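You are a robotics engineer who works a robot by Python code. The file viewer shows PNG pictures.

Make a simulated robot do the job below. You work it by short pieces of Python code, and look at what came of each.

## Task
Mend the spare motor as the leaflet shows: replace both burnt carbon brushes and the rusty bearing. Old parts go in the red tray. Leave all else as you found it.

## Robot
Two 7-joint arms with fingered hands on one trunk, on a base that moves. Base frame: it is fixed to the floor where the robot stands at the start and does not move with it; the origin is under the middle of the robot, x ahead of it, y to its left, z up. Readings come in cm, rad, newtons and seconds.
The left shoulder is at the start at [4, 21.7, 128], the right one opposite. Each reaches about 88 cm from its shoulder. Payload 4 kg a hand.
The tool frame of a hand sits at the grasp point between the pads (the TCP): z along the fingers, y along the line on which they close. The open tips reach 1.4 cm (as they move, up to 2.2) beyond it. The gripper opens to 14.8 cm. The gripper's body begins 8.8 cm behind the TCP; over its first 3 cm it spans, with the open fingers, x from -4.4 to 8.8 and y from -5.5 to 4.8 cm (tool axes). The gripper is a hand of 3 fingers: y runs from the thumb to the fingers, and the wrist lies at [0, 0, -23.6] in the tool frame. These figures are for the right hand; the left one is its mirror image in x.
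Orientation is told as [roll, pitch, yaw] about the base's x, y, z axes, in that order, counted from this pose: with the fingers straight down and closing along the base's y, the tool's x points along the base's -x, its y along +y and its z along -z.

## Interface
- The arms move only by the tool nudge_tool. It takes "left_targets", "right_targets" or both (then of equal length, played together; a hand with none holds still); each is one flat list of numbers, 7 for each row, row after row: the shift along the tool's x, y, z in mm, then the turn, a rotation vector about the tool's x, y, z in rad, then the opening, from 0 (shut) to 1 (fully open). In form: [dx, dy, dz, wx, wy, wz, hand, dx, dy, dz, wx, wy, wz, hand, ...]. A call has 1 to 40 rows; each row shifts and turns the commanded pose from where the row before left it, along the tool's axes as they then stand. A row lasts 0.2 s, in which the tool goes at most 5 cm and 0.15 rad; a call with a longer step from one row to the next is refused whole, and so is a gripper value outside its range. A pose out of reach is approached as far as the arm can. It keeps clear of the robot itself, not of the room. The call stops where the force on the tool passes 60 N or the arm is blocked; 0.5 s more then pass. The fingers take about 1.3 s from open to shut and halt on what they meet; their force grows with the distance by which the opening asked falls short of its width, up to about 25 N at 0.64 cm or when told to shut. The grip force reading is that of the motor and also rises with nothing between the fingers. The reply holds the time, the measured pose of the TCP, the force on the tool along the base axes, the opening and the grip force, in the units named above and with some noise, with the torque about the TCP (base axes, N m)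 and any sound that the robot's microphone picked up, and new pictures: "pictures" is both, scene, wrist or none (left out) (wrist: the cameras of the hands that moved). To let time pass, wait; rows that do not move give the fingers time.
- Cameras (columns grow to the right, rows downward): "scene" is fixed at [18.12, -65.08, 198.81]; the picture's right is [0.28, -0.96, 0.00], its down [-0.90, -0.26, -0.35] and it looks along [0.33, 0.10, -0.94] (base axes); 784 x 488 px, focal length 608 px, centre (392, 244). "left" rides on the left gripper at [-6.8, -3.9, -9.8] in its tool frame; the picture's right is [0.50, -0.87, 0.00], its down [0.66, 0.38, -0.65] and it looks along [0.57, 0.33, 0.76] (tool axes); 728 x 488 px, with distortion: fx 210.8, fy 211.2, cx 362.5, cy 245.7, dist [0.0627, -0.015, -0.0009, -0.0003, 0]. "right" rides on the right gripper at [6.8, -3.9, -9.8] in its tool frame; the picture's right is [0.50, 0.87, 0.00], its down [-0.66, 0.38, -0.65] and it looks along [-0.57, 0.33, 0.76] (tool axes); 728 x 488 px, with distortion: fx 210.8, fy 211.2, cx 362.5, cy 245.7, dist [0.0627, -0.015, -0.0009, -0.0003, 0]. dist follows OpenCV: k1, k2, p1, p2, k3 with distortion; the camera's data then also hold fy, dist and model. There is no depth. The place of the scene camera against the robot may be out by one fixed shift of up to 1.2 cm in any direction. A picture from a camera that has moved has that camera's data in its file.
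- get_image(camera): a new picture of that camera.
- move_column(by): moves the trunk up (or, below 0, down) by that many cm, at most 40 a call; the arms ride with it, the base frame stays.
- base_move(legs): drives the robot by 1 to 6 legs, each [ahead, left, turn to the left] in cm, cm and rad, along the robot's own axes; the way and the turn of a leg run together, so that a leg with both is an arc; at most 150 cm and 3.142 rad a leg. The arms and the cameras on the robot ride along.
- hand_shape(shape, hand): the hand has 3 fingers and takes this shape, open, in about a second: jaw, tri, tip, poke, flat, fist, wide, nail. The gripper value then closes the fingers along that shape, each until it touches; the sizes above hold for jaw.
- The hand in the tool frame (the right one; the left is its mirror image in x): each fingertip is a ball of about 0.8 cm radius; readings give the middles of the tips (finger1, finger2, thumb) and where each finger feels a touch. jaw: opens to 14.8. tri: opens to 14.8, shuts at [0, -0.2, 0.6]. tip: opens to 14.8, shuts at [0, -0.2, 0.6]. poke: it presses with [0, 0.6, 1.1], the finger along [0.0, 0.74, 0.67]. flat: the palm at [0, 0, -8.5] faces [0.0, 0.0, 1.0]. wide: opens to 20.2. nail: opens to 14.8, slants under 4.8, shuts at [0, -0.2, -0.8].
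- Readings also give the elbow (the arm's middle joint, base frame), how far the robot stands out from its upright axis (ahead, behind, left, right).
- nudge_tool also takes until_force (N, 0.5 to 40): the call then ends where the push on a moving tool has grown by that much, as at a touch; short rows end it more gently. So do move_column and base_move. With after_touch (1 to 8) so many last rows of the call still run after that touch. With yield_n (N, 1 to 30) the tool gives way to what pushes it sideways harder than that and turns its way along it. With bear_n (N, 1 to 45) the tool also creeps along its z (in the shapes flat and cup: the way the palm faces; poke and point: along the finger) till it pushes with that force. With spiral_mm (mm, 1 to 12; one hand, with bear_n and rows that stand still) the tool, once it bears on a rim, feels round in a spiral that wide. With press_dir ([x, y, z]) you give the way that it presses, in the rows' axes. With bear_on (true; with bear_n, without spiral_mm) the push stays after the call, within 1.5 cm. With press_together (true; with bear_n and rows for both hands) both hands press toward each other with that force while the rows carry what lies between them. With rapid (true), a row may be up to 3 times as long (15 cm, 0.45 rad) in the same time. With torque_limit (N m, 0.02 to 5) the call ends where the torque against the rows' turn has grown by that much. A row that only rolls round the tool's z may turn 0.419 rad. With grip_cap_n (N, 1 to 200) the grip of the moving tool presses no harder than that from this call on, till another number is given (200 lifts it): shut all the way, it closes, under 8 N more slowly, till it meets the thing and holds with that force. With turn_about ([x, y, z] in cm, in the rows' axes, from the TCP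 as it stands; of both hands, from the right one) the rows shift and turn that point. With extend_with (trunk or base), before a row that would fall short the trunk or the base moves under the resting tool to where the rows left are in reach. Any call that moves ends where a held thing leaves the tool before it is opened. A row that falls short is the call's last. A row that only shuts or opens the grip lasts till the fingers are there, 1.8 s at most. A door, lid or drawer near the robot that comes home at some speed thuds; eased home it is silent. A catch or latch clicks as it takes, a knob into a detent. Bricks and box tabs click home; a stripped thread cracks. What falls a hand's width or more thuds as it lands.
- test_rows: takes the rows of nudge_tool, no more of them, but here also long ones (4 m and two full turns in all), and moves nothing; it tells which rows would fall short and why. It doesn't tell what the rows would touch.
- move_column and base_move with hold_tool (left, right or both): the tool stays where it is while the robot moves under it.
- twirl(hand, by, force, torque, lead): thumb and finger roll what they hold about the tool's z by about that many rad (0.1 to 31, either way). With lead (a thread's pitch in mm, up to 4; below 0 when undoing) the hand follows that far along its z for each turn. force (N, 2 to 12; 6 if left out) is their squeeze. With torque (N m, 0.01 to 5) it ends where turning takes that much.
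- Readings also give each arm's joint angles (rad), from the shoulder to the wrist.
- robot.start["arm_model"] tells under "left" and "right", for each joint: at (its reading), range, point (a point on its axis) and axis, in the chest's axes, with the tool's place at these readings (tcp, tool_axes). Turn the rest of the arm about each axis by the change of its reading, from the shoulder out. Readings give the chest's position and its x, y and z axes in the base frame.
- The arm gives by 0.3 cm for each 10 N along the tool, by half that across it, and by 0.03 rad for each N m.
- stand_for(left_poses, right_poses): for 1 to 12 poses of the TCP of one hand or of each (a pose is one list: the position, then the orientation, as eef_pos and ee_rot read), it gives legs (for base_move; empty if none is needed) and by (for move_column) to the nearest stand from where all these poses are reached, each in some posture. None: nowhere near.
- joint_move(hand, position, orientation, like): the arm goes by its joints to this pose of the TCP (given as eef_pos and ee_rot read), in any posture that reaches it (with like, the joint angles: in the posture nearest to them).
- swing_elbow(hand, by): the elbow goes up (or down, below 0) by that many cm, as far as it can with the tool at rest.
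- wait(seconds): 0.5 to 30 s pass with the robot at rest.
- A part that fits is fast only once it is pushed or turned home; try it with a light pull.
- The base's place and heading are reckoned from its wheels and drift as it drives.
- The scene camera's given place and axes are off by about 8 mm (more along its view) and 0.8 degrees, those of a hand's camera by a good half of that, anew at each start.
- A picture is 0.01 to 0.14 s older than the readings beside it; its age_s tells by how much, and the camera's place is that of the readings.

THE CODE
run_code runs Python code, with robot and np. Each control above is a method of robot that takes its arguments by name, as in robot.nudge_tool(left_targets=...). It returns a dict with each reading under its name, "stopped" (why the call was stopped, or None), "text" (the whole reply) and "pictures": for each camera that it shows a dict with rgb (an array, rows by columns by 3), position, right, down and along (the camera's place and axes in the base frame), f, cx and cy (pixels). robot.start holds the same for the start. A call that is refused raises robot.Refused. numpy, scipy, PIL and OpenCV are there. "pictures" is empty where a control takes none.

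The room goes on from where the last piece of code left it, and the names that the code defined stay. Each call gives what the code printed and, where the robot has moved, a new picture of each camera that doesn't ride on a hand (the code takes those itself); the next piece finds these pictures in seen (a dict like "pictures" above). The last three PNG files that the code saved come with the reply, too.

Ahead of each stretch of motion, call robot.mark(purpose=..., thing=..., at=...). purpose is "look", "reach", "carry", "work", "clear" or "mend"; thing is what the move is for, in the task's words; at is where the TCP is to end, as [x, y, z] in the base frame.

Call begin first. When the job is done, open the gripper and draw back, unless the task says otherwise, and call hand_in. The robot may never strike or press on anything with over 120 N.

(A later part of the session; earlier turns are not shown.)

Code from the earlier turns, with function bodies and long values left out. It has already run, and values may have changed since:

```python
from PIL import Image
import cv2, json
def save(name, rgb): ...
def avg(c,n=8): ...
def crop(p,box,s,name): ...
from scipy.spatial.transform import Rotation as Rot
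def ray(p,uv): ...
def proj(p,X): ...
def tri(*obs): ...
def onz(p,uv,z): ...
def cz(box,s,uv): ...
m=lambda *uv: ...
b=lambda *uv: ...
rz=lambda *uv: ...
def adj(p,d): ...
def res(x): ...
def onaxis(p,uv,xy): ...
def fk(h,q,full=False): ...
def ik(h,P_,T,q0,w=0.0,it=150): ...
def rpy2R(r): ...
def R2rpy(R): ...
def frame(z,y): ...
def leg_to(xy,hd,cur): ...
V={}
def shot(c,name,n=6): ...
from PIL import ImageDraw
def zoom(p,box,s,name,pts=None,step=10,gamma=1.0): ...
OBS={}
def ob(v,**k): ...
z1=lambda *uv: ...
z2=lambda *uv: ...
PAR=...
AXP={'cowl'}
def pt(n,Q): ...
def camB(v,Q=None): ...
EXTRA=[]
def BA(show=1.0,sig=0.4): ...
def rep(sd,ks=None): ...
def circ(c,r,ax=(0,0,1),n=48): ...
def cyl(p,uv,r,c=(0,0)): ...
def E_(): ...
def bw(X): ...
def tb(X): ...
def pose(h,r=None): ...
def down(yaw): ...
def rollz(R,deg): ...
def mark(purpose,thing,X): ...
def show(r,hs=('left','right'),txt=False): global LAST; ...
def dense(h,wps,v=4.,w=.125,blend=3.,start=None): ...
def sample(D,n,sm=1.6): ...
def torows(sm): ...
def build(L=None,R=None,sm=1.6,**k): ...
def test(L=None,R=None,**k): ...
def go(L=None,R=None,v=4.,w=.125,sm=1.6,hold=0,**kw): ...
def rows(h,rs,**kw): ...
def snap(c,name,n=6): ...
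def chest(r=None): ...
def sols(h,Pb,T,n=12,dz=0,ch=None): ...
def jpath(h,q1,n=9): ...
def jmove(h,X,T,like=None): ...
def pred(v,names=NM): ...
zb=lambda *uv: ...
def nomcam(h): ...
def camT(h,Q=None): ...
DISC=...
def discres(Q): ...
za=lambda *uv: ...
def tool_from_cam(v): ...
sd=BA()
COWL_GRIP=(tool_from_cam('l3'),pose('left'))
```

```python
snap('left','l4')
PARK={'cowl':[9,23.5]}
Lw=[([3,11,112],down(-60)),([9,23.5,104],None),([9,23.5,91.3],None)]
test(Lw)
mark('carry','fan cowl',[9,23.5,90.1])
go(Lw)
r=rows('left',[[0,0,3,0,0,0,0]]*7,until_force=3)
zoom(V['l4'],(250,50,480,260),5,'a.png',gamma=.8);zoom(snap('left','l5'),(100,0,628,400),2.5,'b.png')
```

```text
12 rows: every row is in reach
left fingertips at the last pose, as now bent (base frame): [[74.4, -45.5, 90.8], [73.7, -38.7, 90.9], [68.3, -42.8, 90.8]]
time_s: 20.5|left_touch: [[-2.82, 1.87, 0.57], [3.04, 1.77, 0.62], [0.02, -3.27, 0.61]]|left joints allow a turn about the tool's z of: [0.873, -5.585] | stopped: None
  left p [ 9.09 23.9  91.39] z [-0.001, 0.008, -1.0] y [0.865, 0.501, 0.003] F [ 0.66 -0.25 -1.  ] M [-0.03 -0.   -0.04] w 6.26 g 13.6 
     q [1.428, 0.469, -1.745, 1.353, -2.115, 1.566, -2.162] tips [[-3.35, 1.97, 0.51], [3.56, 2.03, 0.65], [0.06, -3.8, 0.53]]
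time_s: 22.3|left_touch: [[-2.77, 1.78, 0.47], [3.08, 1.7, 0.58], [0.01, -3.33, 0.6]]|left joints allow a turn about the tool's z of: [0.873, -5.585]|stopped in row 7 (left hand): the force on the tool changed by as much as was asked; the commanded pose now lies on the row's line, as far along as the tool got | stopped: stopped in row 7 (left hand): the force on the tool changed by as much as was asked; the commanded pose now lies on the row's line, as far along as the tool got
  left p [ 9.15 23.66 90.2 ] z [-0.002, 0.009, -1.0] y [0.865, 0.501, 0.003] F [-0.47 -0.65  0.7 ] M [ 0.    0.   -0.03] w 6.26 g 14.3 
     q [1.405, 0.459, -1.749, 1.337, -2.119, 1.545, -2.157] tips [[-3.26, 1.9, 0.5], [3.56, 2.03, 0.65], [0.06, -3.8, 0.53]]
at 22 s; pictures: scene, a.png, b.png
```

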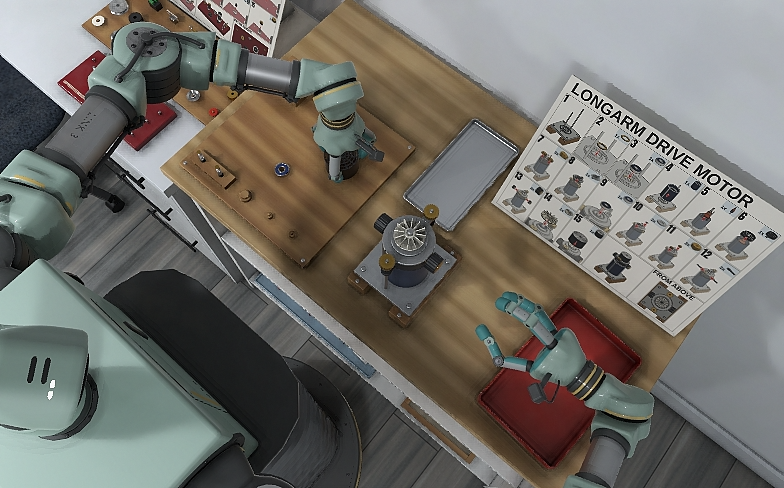

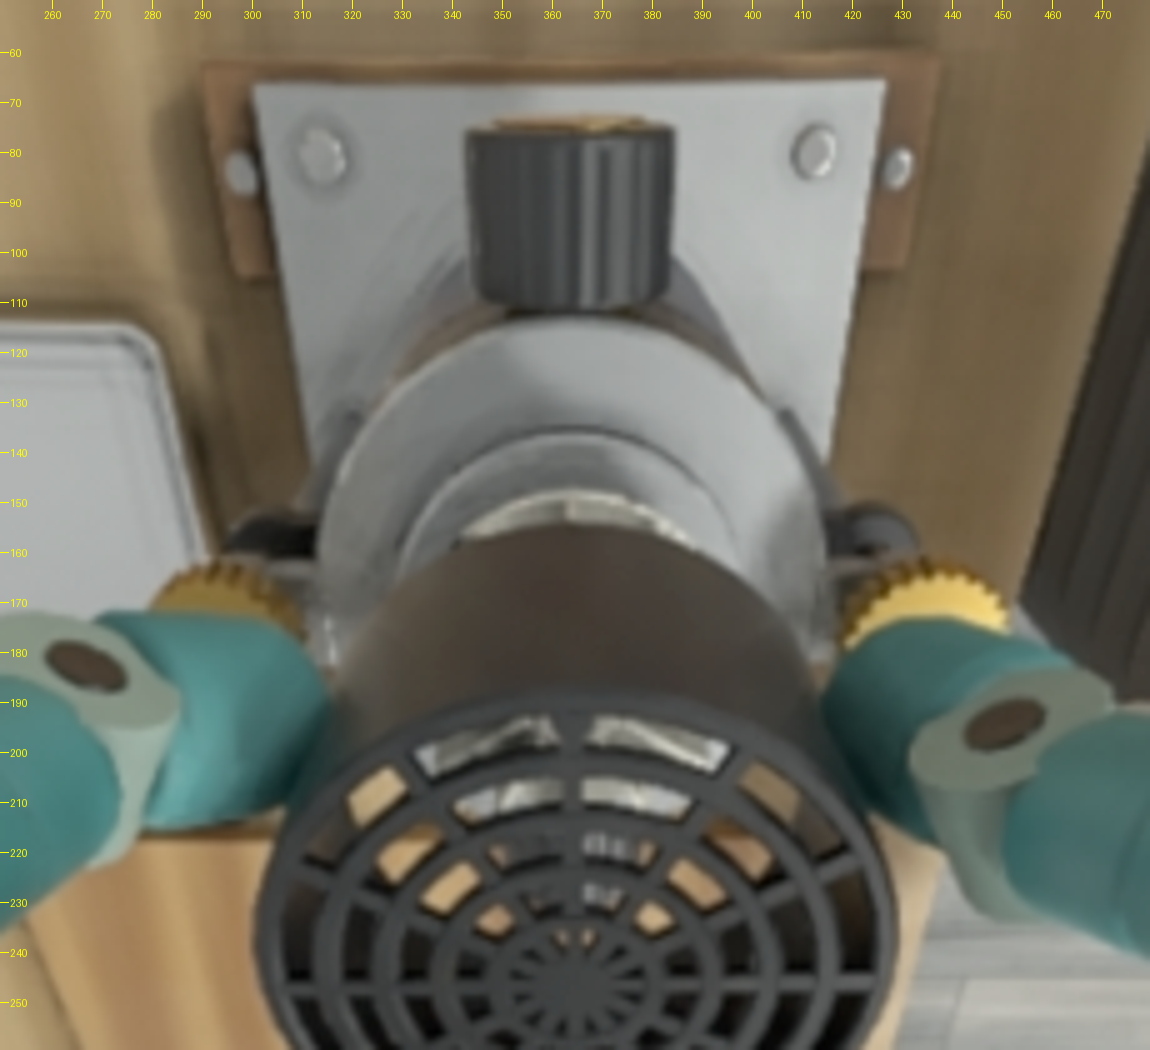

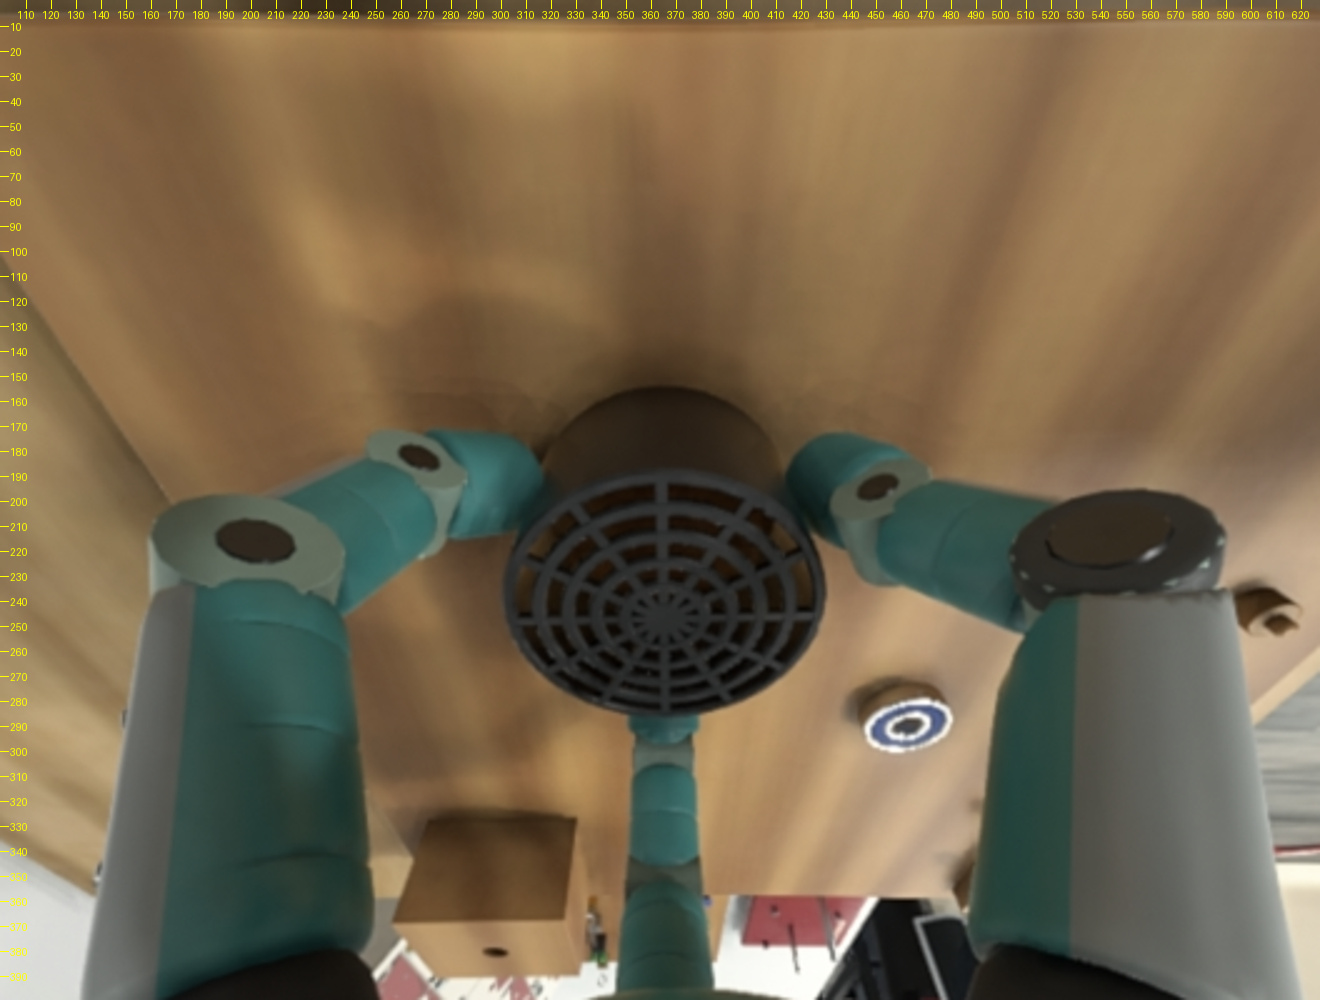

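```python
PARK['cowl']=tool_from_cam('l5');print(PARK['cowl'][0])
mark('clear','fan cowl',[9.1,23.6,96])
rows('left',[[0,0,0,0,0,0,.57]])
mark('reach','fan',[0,0,110.5])
p0=pose('left')[0]
go([(p0+[0,0,6],None),([6,17,110],down(-60)),([0,0,110.5],None,.52)],hold=1)
zoom(snap('left','l6'),(270,60,460,260),6,'a.png',gamma=.9);zoom(snap('right','r6'),(340,70,430,170),11,'b.png',gamma=.7)
print(tool_from_cam('l6')[0])
```

```text
[ 9.08 23.75 90.21]
time_s: 23.4|left_mean force: [-0.2, 0.29, 0.0]|right_mean force: [0.07, -0.09, -0.17]|left joints allow a turn about the tool's z of: [0.873, -5.585] | stopped: None
  left p [ 9.19 23.64 90.17] z [-0.001, 0.008, -1.0] y [0.865, 0.501, 0.003] F [-0.55  0.96 -0.1 ] M [ 0.05 -0.01  0.  ] w 8.34 g 0.1 
     q [1.405, 0.459, -1.749, 1.333, -2.121, 1.543, -2.157] tips [[-4.3, 2.51, 0.71], [4.35, 2.52, 0.57], [0.04, -5.07, 0.67]]
time_s: 26.5|left joints allow a turn about the tool's z of: [1.222, -5.236] | stopped: None
  left p [  0.     0.06 110.4 ] z [0.002, -0.003, -1.0] y [0.866, 0.5, 0.0] F [ 0.96  0.55 -0.7 ] M [-0.06  0.01 -0.03] w 7.79 g 0.0 
     q [1.735, 0.031, -1.606, 1.452, -2.014, 1.888, -1.794] tips [[-4.05, 2.33, 0.62], [4.04, 2.25, 0.56], [0.06, -4.76, 0.57]]
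[ -0.15   0.1  110.43]
at 27 s; pictures: scene, a.png, b.png
```

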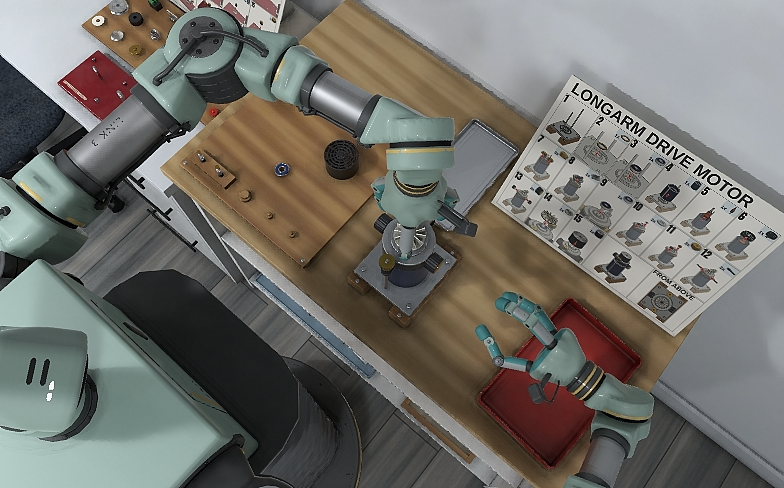

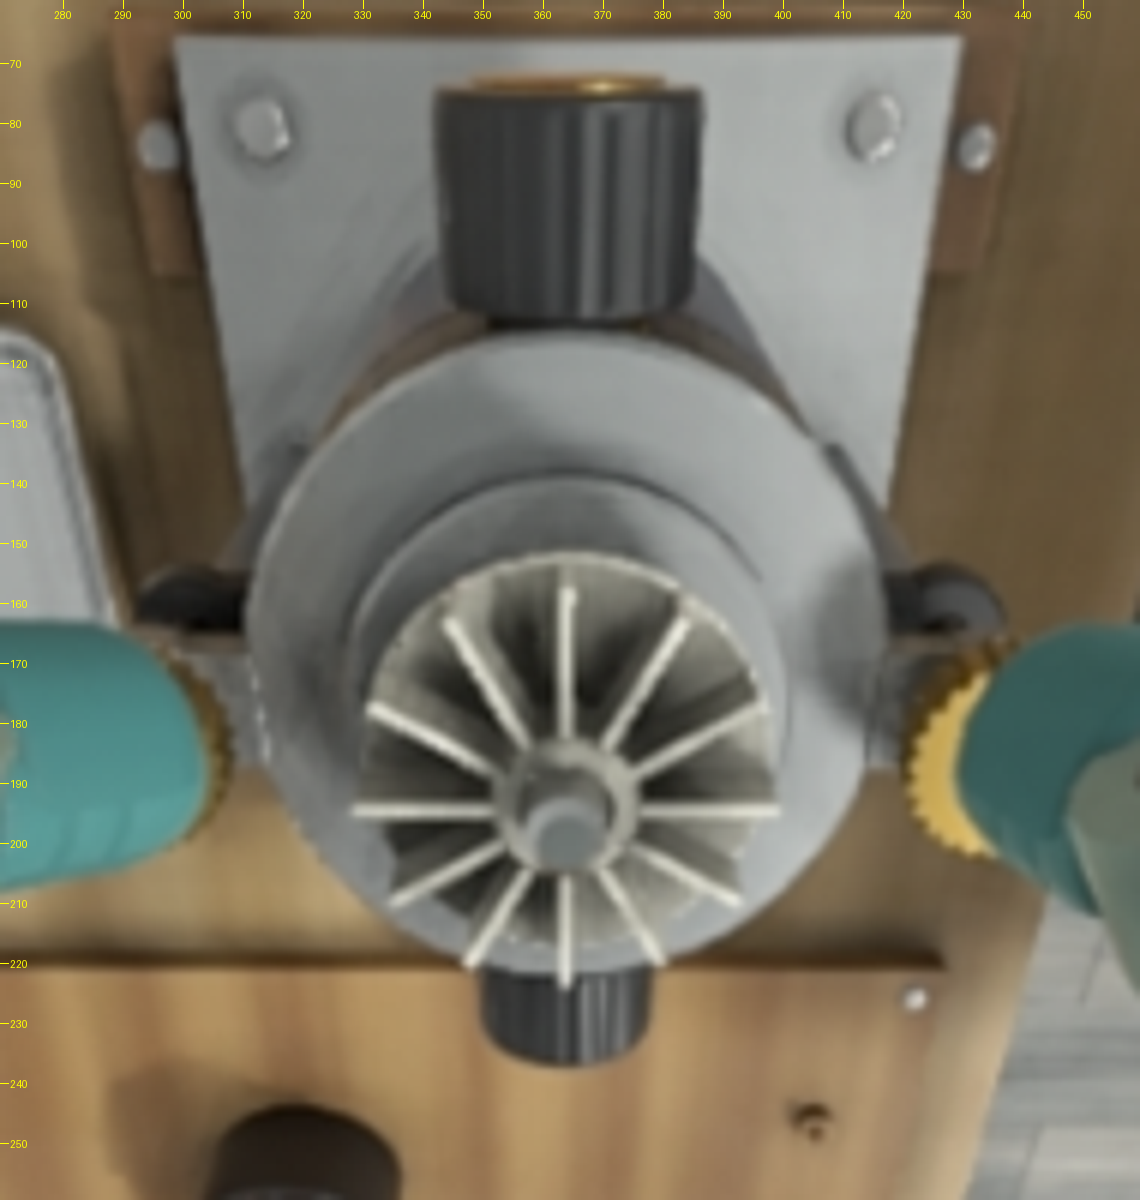

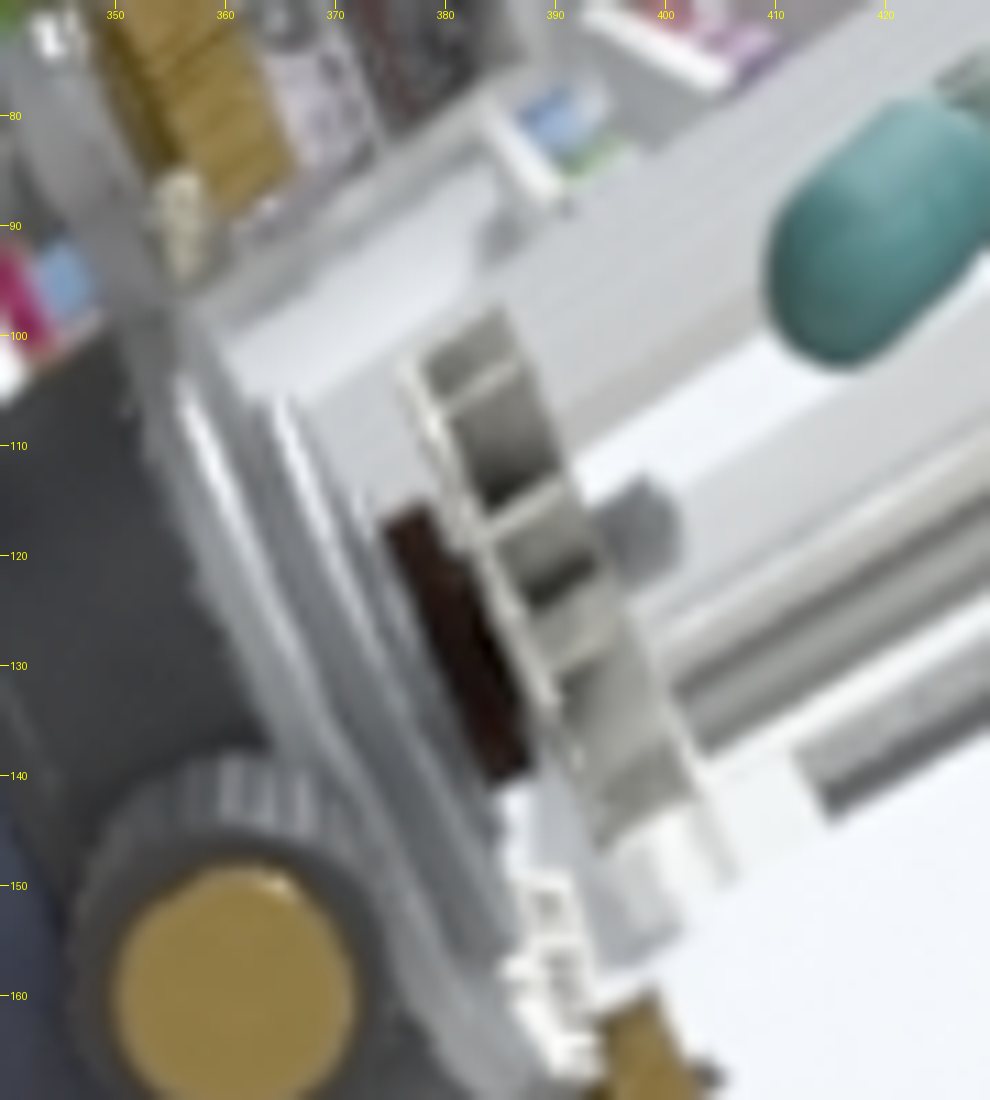

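```python
za=lambda *uv:cz((270,60),6,uv)
AXP.add('shaft')
ob('l6',pBR=za(263,127),pFR=za(874,127),fBR=za(159,146),fFR=za(976,147),cBR=za(174,37),cFR=za(963,35),bFR=za(915,998),shaft=za(566,843))
ob('r2',shaft=cz((340,70),11,(668,515)))
ob('l5',newb=cz((100,0),2.5,(908,726)),hole=cz((100,0),2.5,(495,952)))
del OBS[('r2','cBR')]
sd=BA();rep(sd,['p','cowl','bz','left','right','ep1','capR','shaft','newb'])
def rect(v,o,ex,ey,xr,yr,s,name,gamma=1.,cam=None,pts=None,grid=True):
    c=cam or camB(v);xs=np.arange(xr[0],xr[1],1/s);ys=np.arange(yr[1],yr[0],-1/s);X,Y=np.meshgrid(xs,ys)
    P3=np.array(o,float)+X[...,None]*np.array(ex)+Y[...,None]*np.array(ey);uv=proj(c,P3.reshape(-1,3)).reshape(*X.shape,2).astype(np.float32)
    a=cv2.remap(V[v]['rgb'],uv[...,0],uv[...,1],cv2.INTER_CUBIC);a=(255*(a/255.)**gamma).astype(np.uint8);im=Image.fromarray(a);d=ImageDraw.Draw(im)
    st=.5 if s>=90 else 1
    for x in np.arange(np.ceil(xr[0]),xr[1],st):
        d.text(((x-xr[0])*s+2,2),'%g'%x,fill=(255,255,0))
        for y in np.arange(np.ceil(yr[0]),yr[1],st):
            px,py=(x-xr[0])*s,(yr[1]-y)*s
            if grid:d.line([(px-2,py),(px+2,py)],fill=(0,255,255));d.line([(px,py-2),(px,py+2)],fill=(0,255,255))
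    for y in np.arange(np.ceil(yr[0]),yr[1],st):d.text((2,(yr[1]-y)*s-5),'%g'%y,fill=(255,255,0))
    if pts is not None:
        for x,y in pts:px,py=(x-xr[0])*s,(yr[1]-y)*s;d.ellipse([px-1.5,py-1.5,px+1.5,py+1.5],fill=(255,0,0))
    if name:im.save(name)
    return im
def side(v,name,xr=(-5,5),yr=(101,109),s=110,c0=(0,0),gamma=.7):
    c=camB(v);d=np.r_[np.array(c0)-c['position'][:2],0];d/=np.linalg.norm(d);print('cam',c['position'])
    return rect(v,[c0[0],c0[1],0],np.cross(d,[0,0,1]),[0,0,1],xr,yr,s,name,gamma)
side('r6','a.png');rect('l6',[0,0,106.2],[1,0,0],[0,1,0],(-4,4),(-4,4),110,'b.png')
```

```text
cost 42.9 n 98
p [ 5.62  5.41 90.41] +- [0.03 0.02 0.09]
cowl [107.64] +- [0.09]
bz [87.35] +- [0.13]
left [-0.13  0.48  0.26] [ 0.15 -0.2   0.06] +- [0.03 0.07 0.1 ] [0.1  0.11 0.12]
right [ 0.24  0.02 -0.67] [-0.25  0.12 -0.15] +- [0.05 0.08 0.13] [0.12 0.12 0.13]
ep1 [ 54.01 -60.16] -24.55 +- [0.04 0.05] 0.14
capR [  0.07  -6.34 101.63] +- [0.07 0.17 0.09]
shaft [106.94] +- [0.09]
newb [ 0.2  31.87 88.21] +- [0.07 0.1  0.13]
cam [ -6.7  -28.91 105.71]
at 27 s; pictures: a.png, b.png
```

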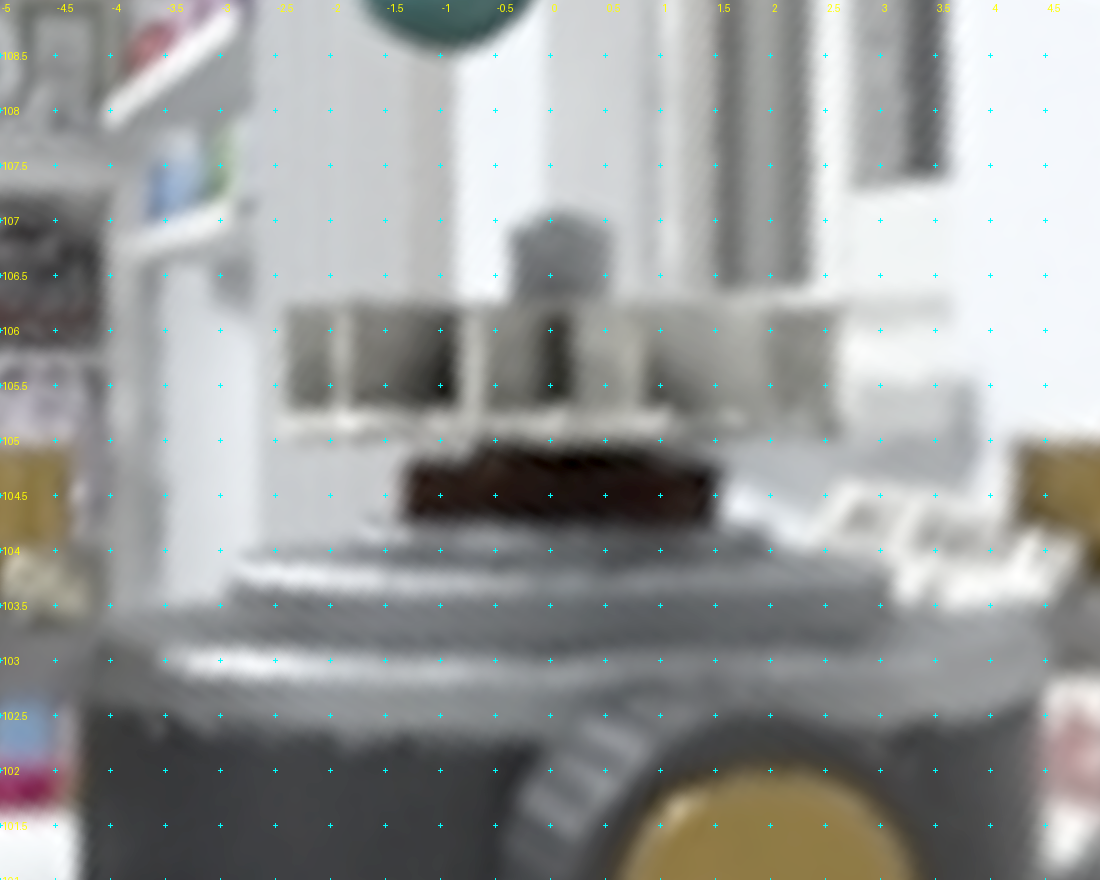

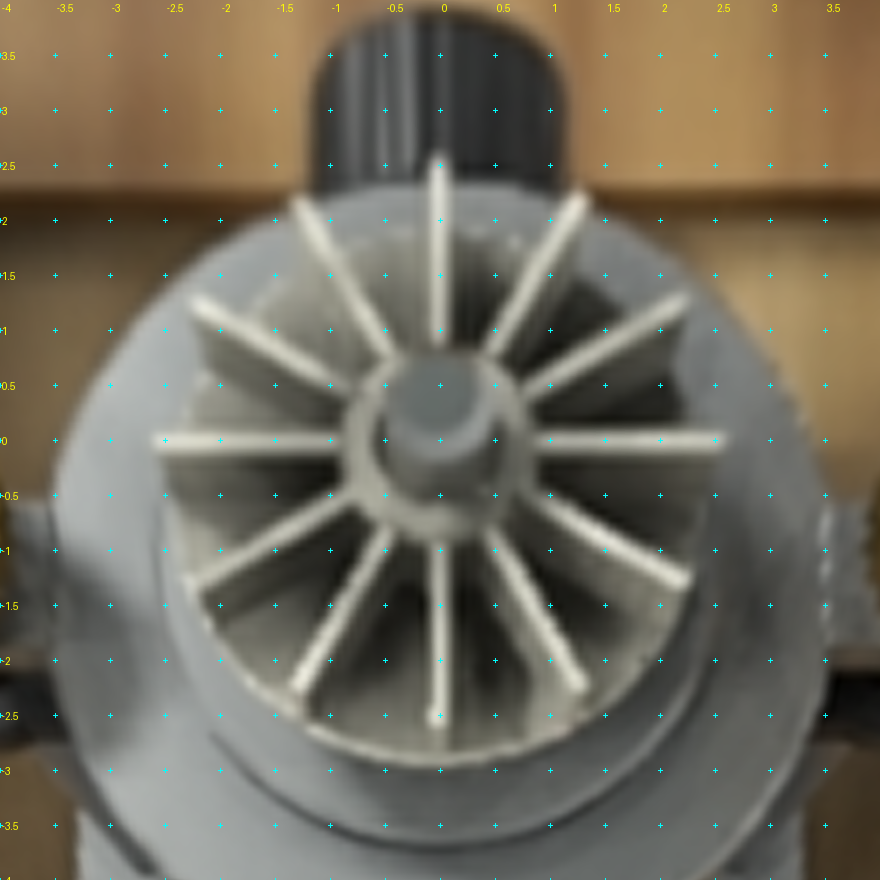

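```python
for k in PAR:
    if k.startswith('n_'):print(k,PAR[k][:3].round(3).tolist(),np.degrees(PAR[k][3:]))
for n in V:
    if V[n].get('tool'):print(n,tool_from_cam(n)[0]-tb(V[n]['tool'][0]))
mark('reach','fan',[0,0,106.2])
go([([0.05,0,108.3],down(-45),.415),([0.05,0,106.2],None,None,1.5)])
r=rows('left',[[0,0,0,0,0,0,0]],grip_cap_n=12)
snap('left','l7');snap('right','r7');FAN_GRIP=tool_from_cam('l7');print(FAN_GRIP[0])
zoom(V['l7'],(250,120,480,300),5,'a.png');side('r7','b.png')
```

```text
n_r0 [-0.0, -0.0, 0.007] [-0.01  0.02 -0.  ]
n_l1 [-0.016, 0.005, 0.024] [ 0.05 -0.03 -0.05]
n_r1 [0.002, -0.006, 0.013] [ 0.05 -0.03 -0.04]
n_l2 [0.045, -0.017, -0.048] [-0.05  0.02 -0.01]
n_r2 [-0.009, 0.02, -0.015] [-0.07  0.02  0.05]
n_l3 [-0.022, 0.007, 0.018] [0.   0.04 0.01]
n_l6 [0.023, -0.008, 0.004] [ 0.05 -0.05 -0.04]
n_l5 [-0.018, -0.0, -0.007] [-0.02  0.01  0.07]
r1b [-0.04  0.32  0.03]
r2 [-0.03  0.13  0.1 ]
l1b [-0.09  0.04 -0.1 ]
l2 [-0.06  0.06 -0.05]
r3 [-0.03  0.12  0.1 ]
l3 [ 0.03  0.05 -0.1 ]
r4 [-0.03  0.12  0.11]
r5 [-0.03  0.12  0.1 ]
l4 [ 0.   -0.06 -0.07]
l5 [-0.08  0.09  0.01]
l6 [-0.15  0.04  0.03]
r6 [-0.02  0.12  0.1 ]
time_s: 28.1|left joints allow a turn about the tool's z of: [1.571, -4.887] | stopped: None
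  left p [ -0.08  -0.04 106.32] z [-0.003, 0.0, -1.0] y [0.707, 0.707, -0.002] F [ 0.3  0.8 -0.7] M [-0.   -0.01  0.01] w 6.25 g 0.1 
     q [1.651, 0.031, -1.618, 1.464, -2.077, 1.857, -1.506] tips [[-3.28, 1.89, 0.68], [3.31, 1.9, 0.7], [-0.02, -3.83, 0.51]]
time_s: 29.4|left_mean force: [0.3, -0.07, 0.26]|left_touch: [[-2.17, 1.39, 0.47], [2.1, 1.15, 0.56], [0.02, -2.47, 0.45]]|right_mean force: [0.04, -0.02, -0.26]|left joints allow a turn about the tool's z of: [1.571, -4.887] | stopped: None
  left p [ -0.07  -0.05 106.3 ] z [-0.002, -0.001, -1.0] y [0.707, 0.707, -0.002] F [ 0.8  -0.07  0.9 ] M [-0.04 -0.02  0.02] w 4.64 g 12.1 
     q [1.651, 0.031, -1.618, 1.464, -2.079, 1.857, -1.508] tips [[-2.67, 1.65, 0.53], [2.6, 1.42, 0.59], [0.04, -3.01, 0.47]]
[ -0.15  -0.04 106.28]
cam [ -6.69 -28.95 105.7 ]
at 29 s; pictures: scene, a.png, b.png
```

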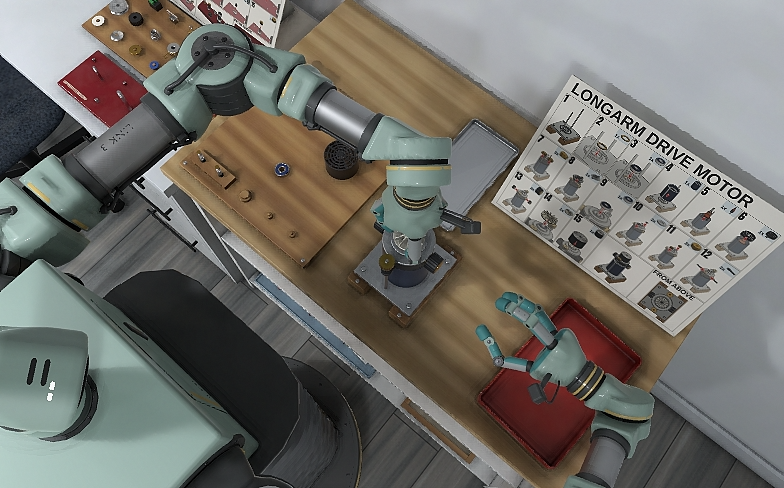

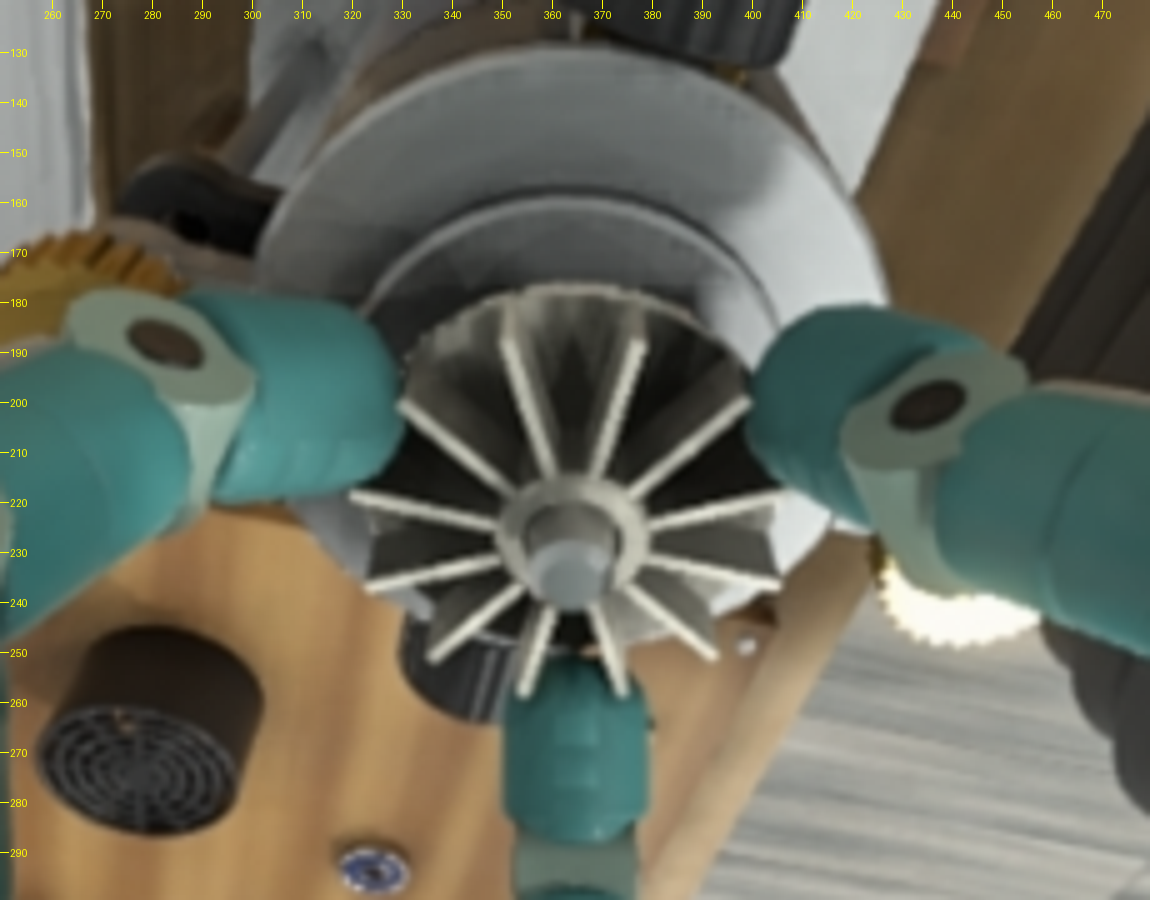

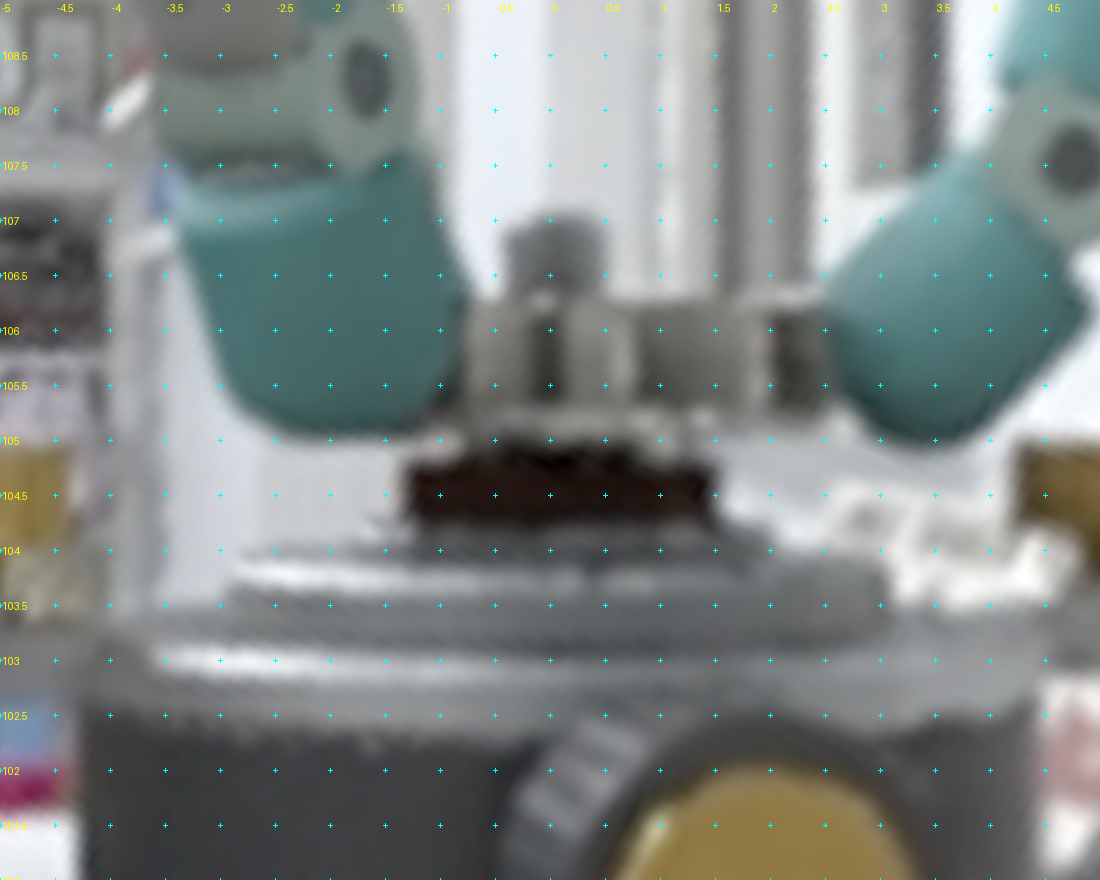

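```python
mark('work','fan',[-0.1,0,109.5])
r=rows('left',[[0,0,-3,0,0,0,0]]*3+[[0,0,-5,0,0,0,0]]*5,until_force=22)
snap('left','l8');snap('right','r8')
zoom(V['l8'],(250,100,480,280),5,'a.png');side('r8','b.png',yr=(102,111))
```

```text
time_s: 31.6|left_touch: [[-2.13, 1.35, 0.55], [2.08, 1.2, 0.45], [-0.03, -2.48, 0.55]]|left joints allow a turn about the tool's z of: [1.396, -4.887] | stopped: None
  left p [ -0.32  -0.03 109.76] z [-0.003, 0.0, -1.0] y [0.707, 0.707, -0.002] F [-0.03  0.54  0.3 ] M [0.03 0.03 0.  ] w 4.69 g 12.2 
     q [1.716, 0.031, -1.6, 1.456, -2.035, 1.895, -1.534] tips [[-2.75, 1.46, 0.48], [2.55, 1.49, 0.57], [0.04, -3.01, 0.47]]
cam [ -6.7  -28.96 105.7 ]
at 32 s; pictures: scene, a.png, b.png
```

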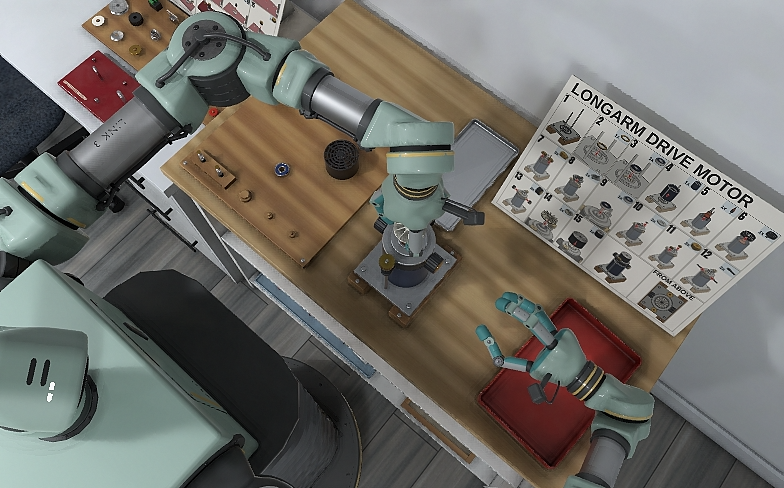

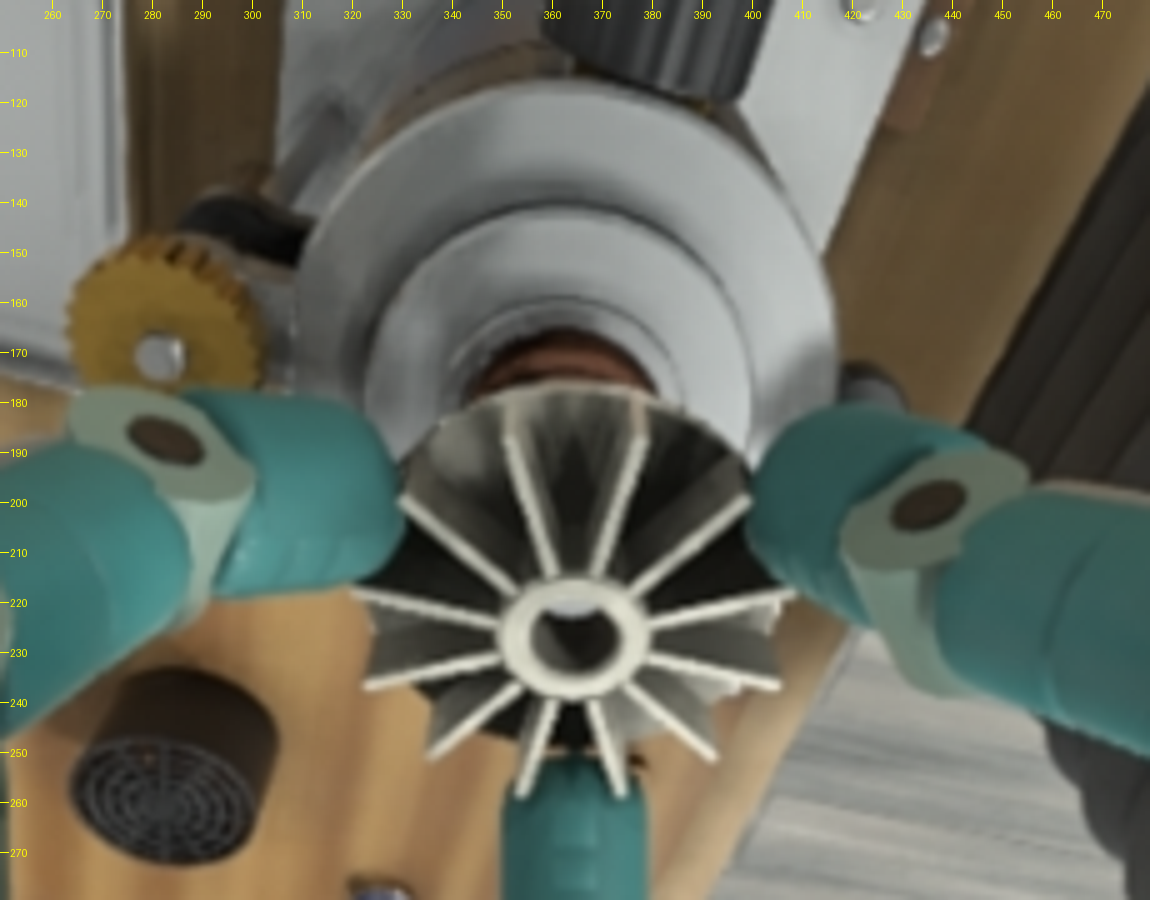

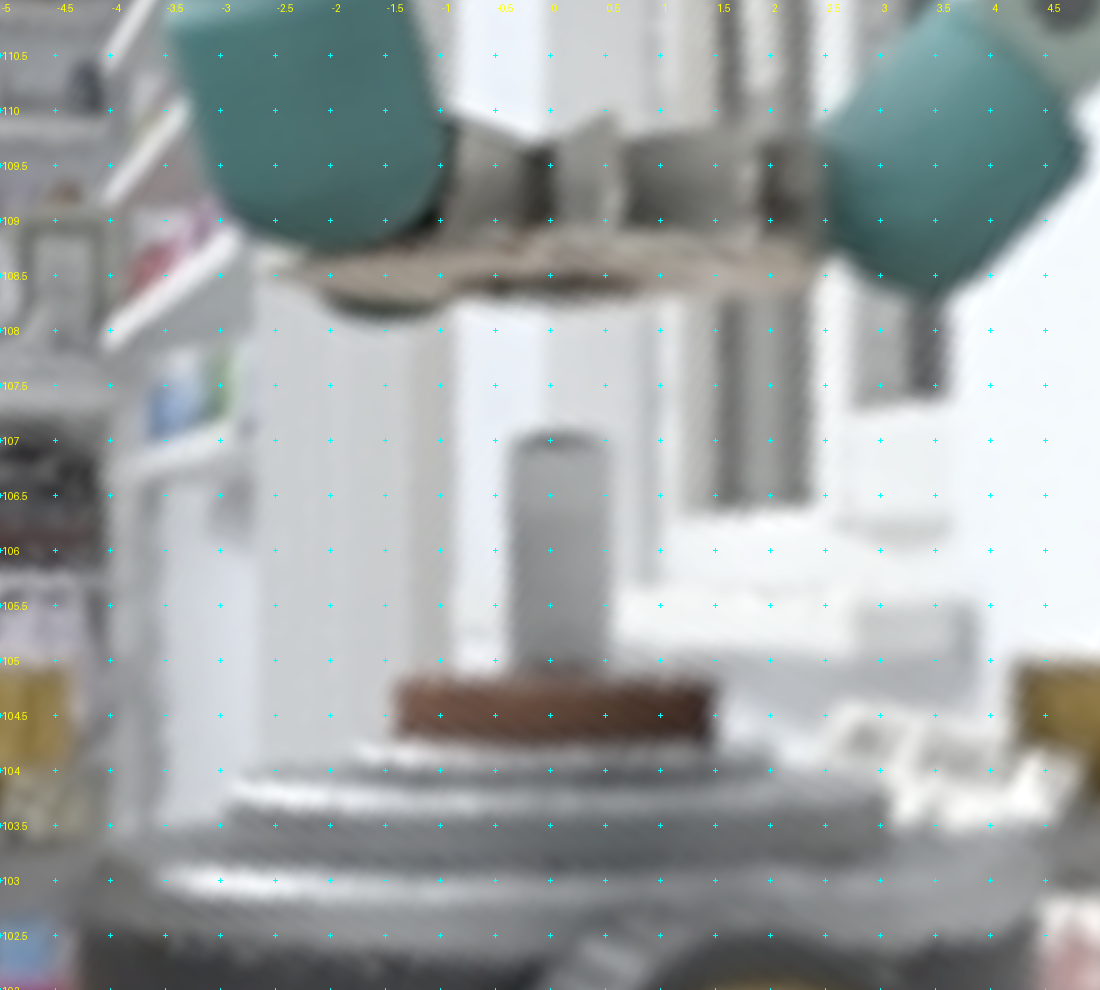

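```python
mark('carry','fan',[-0.7,22,88.7])
go([([-0.5,11,110],down(-45)),([-0.7,22,102],None),([-0.7,22,89.8],None)])
r=rows('left',[[0,0,3,0,0,0,0]]*7,until_force=3)
zoom(snap('left','l9'),(100,50,628,400),2.5,'b.png');PARK['fan']=tool_from_cam('l9');print(PARK['fan'][0])
zoom(snap('scene','s2'),(360,195,460,290),9,'a.png')
```

```text
time_s: 34.4|left_touch: [[-2.35, 1.29, 0.48], [2.11, 1.25, 0.53], [-0.02, -2.49, 0.51]]|left joints allow a turn about the tool's z of: [1.571, -5.061] | stopped: None
  left p [-0.45 22.3  89.97] z [0.003, 0.003, -1.0] y [0.708, 0.706, 0.004] F [-0.06 -0.36  0.5 ] M [ 0.02 -0.    0.  ] w 4.69 g 12.1 
     q [1.37, 0.578, -1.754, 1.778, -2.278, 1.578, -1.569] tips [[-2.75, 1.46, 0.48], [2.55, 1.49, 0.57], [0.04, -3.01, 0.47]]
time_s: 36.1|left_touch: [[-2.22, 1.29, 0.5], [2.21, 1.35, 0.67], [0.03, -2.47, 0.45]]|left joints allow a turn about the tool's z of: [1.571, -5.061]|stopped in row 6 (left hand): the force on the tool changed by as much as was asked; the commanded pose now lies on the row's line, as far along as the tool got | stopped: stopped in row 6 (left hand): the force on the tool changed by as much as was asked; the commanded pose now lies on the row's line, as far along as the tool got
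  left p [-0.55 22.19 88.91] z [0.001, 0.004, -1.0] y [0.708, 0.706, 0.004] F [-1.14 -0.63  1.3 ] M [-0.    0.01  0.01] w 4.7 g 11.7 
     q [1.349, 0.569, -1.759, 1.761, -2.286, 1.56, -1.564] tips [[-2.66, 1.58, 0.51], [2.64, 1.51, 0.59], [0.04, -3.01, 0.47]]
[-0.57 22.08 88.75]
at 36 s; pictures: scene, b.png, a.png
```

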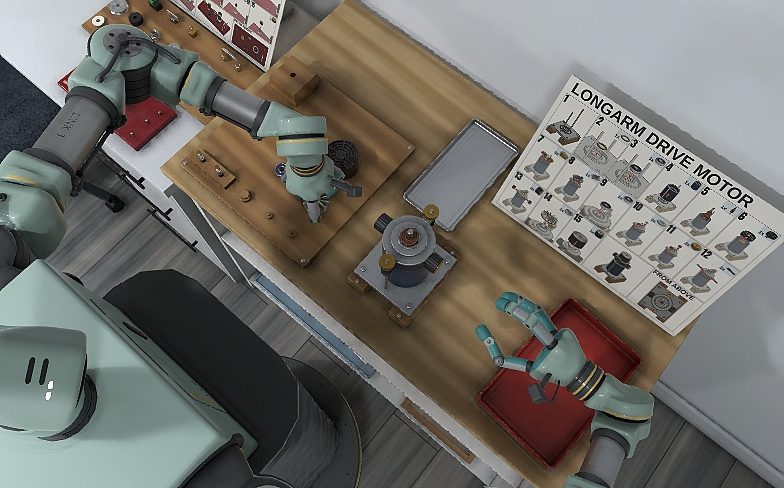

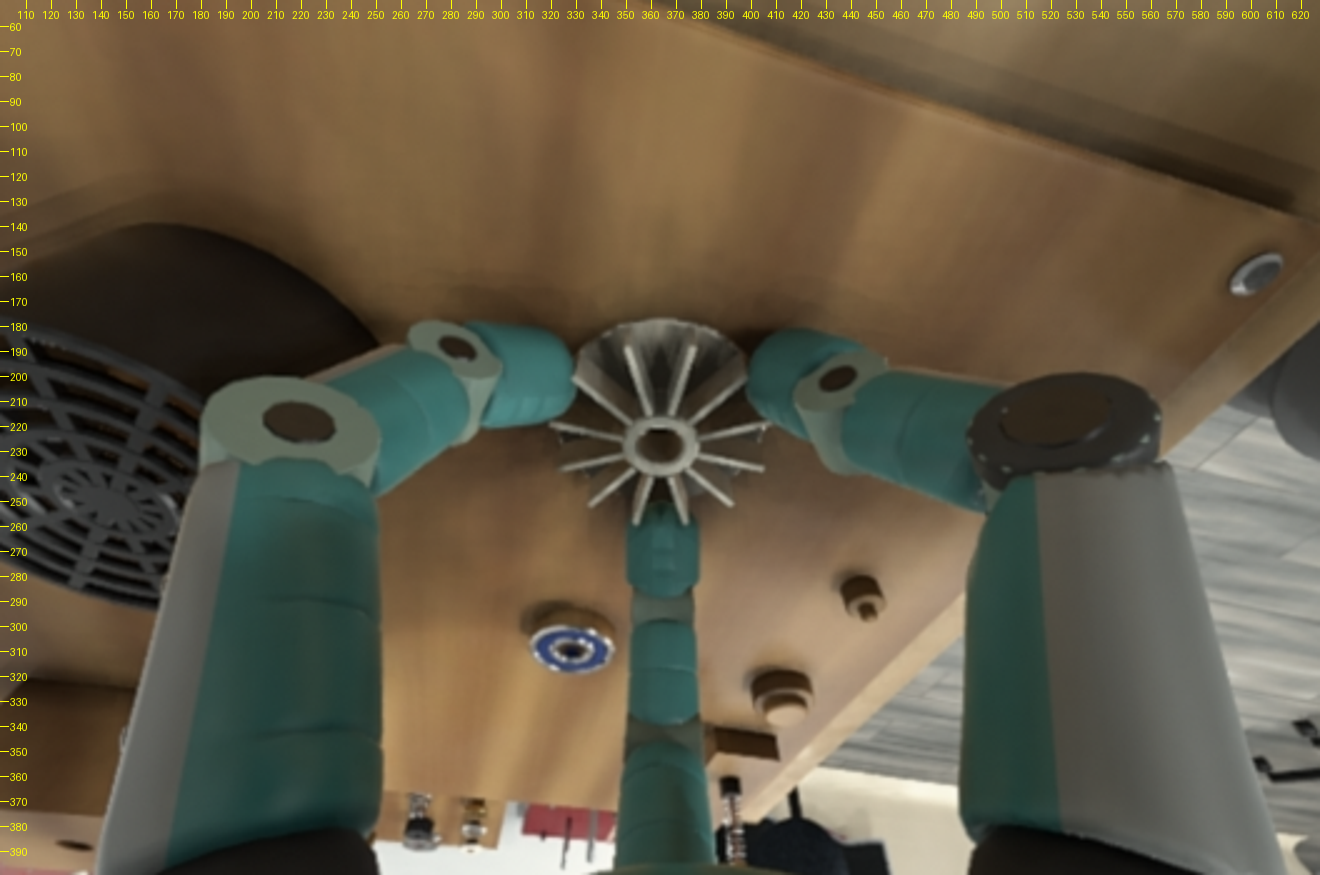

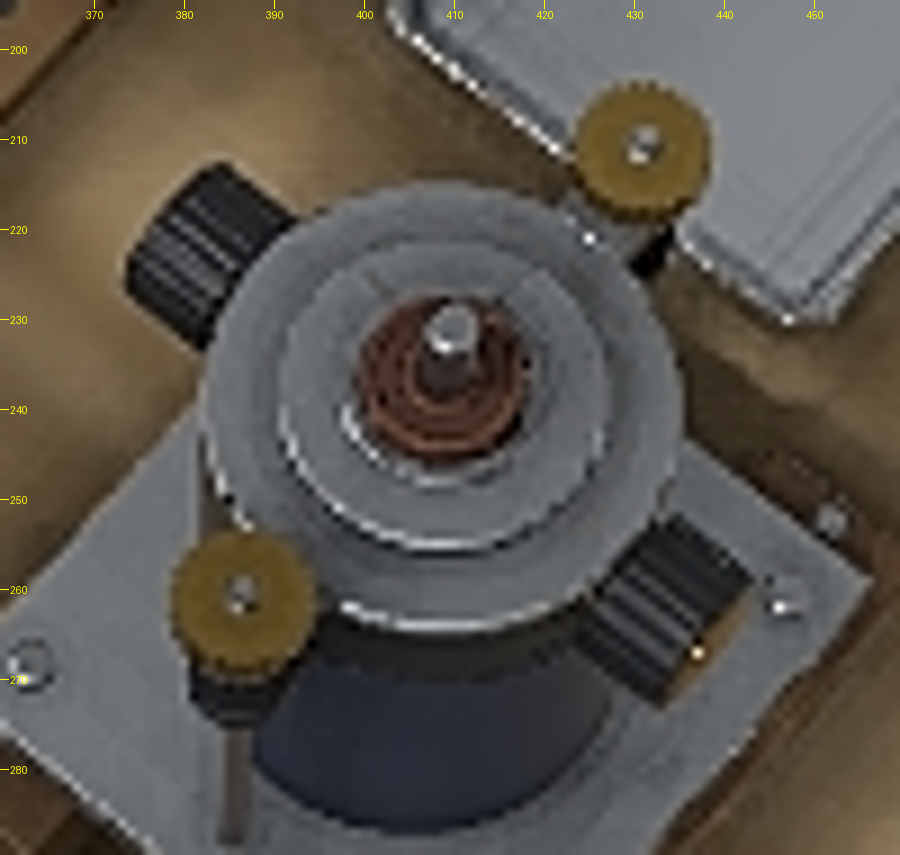

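```python
zoom(V['l9'],(365,330,425,430),10,'a.png',gamma=.8);zoom(V['s2'],(180,135,245,195),15,'b.png');zoom(V['l3'],(380,295,420,355),15,'c.png')
```

```text
at 36 s; pictures: a.png, b.png, c.png
```

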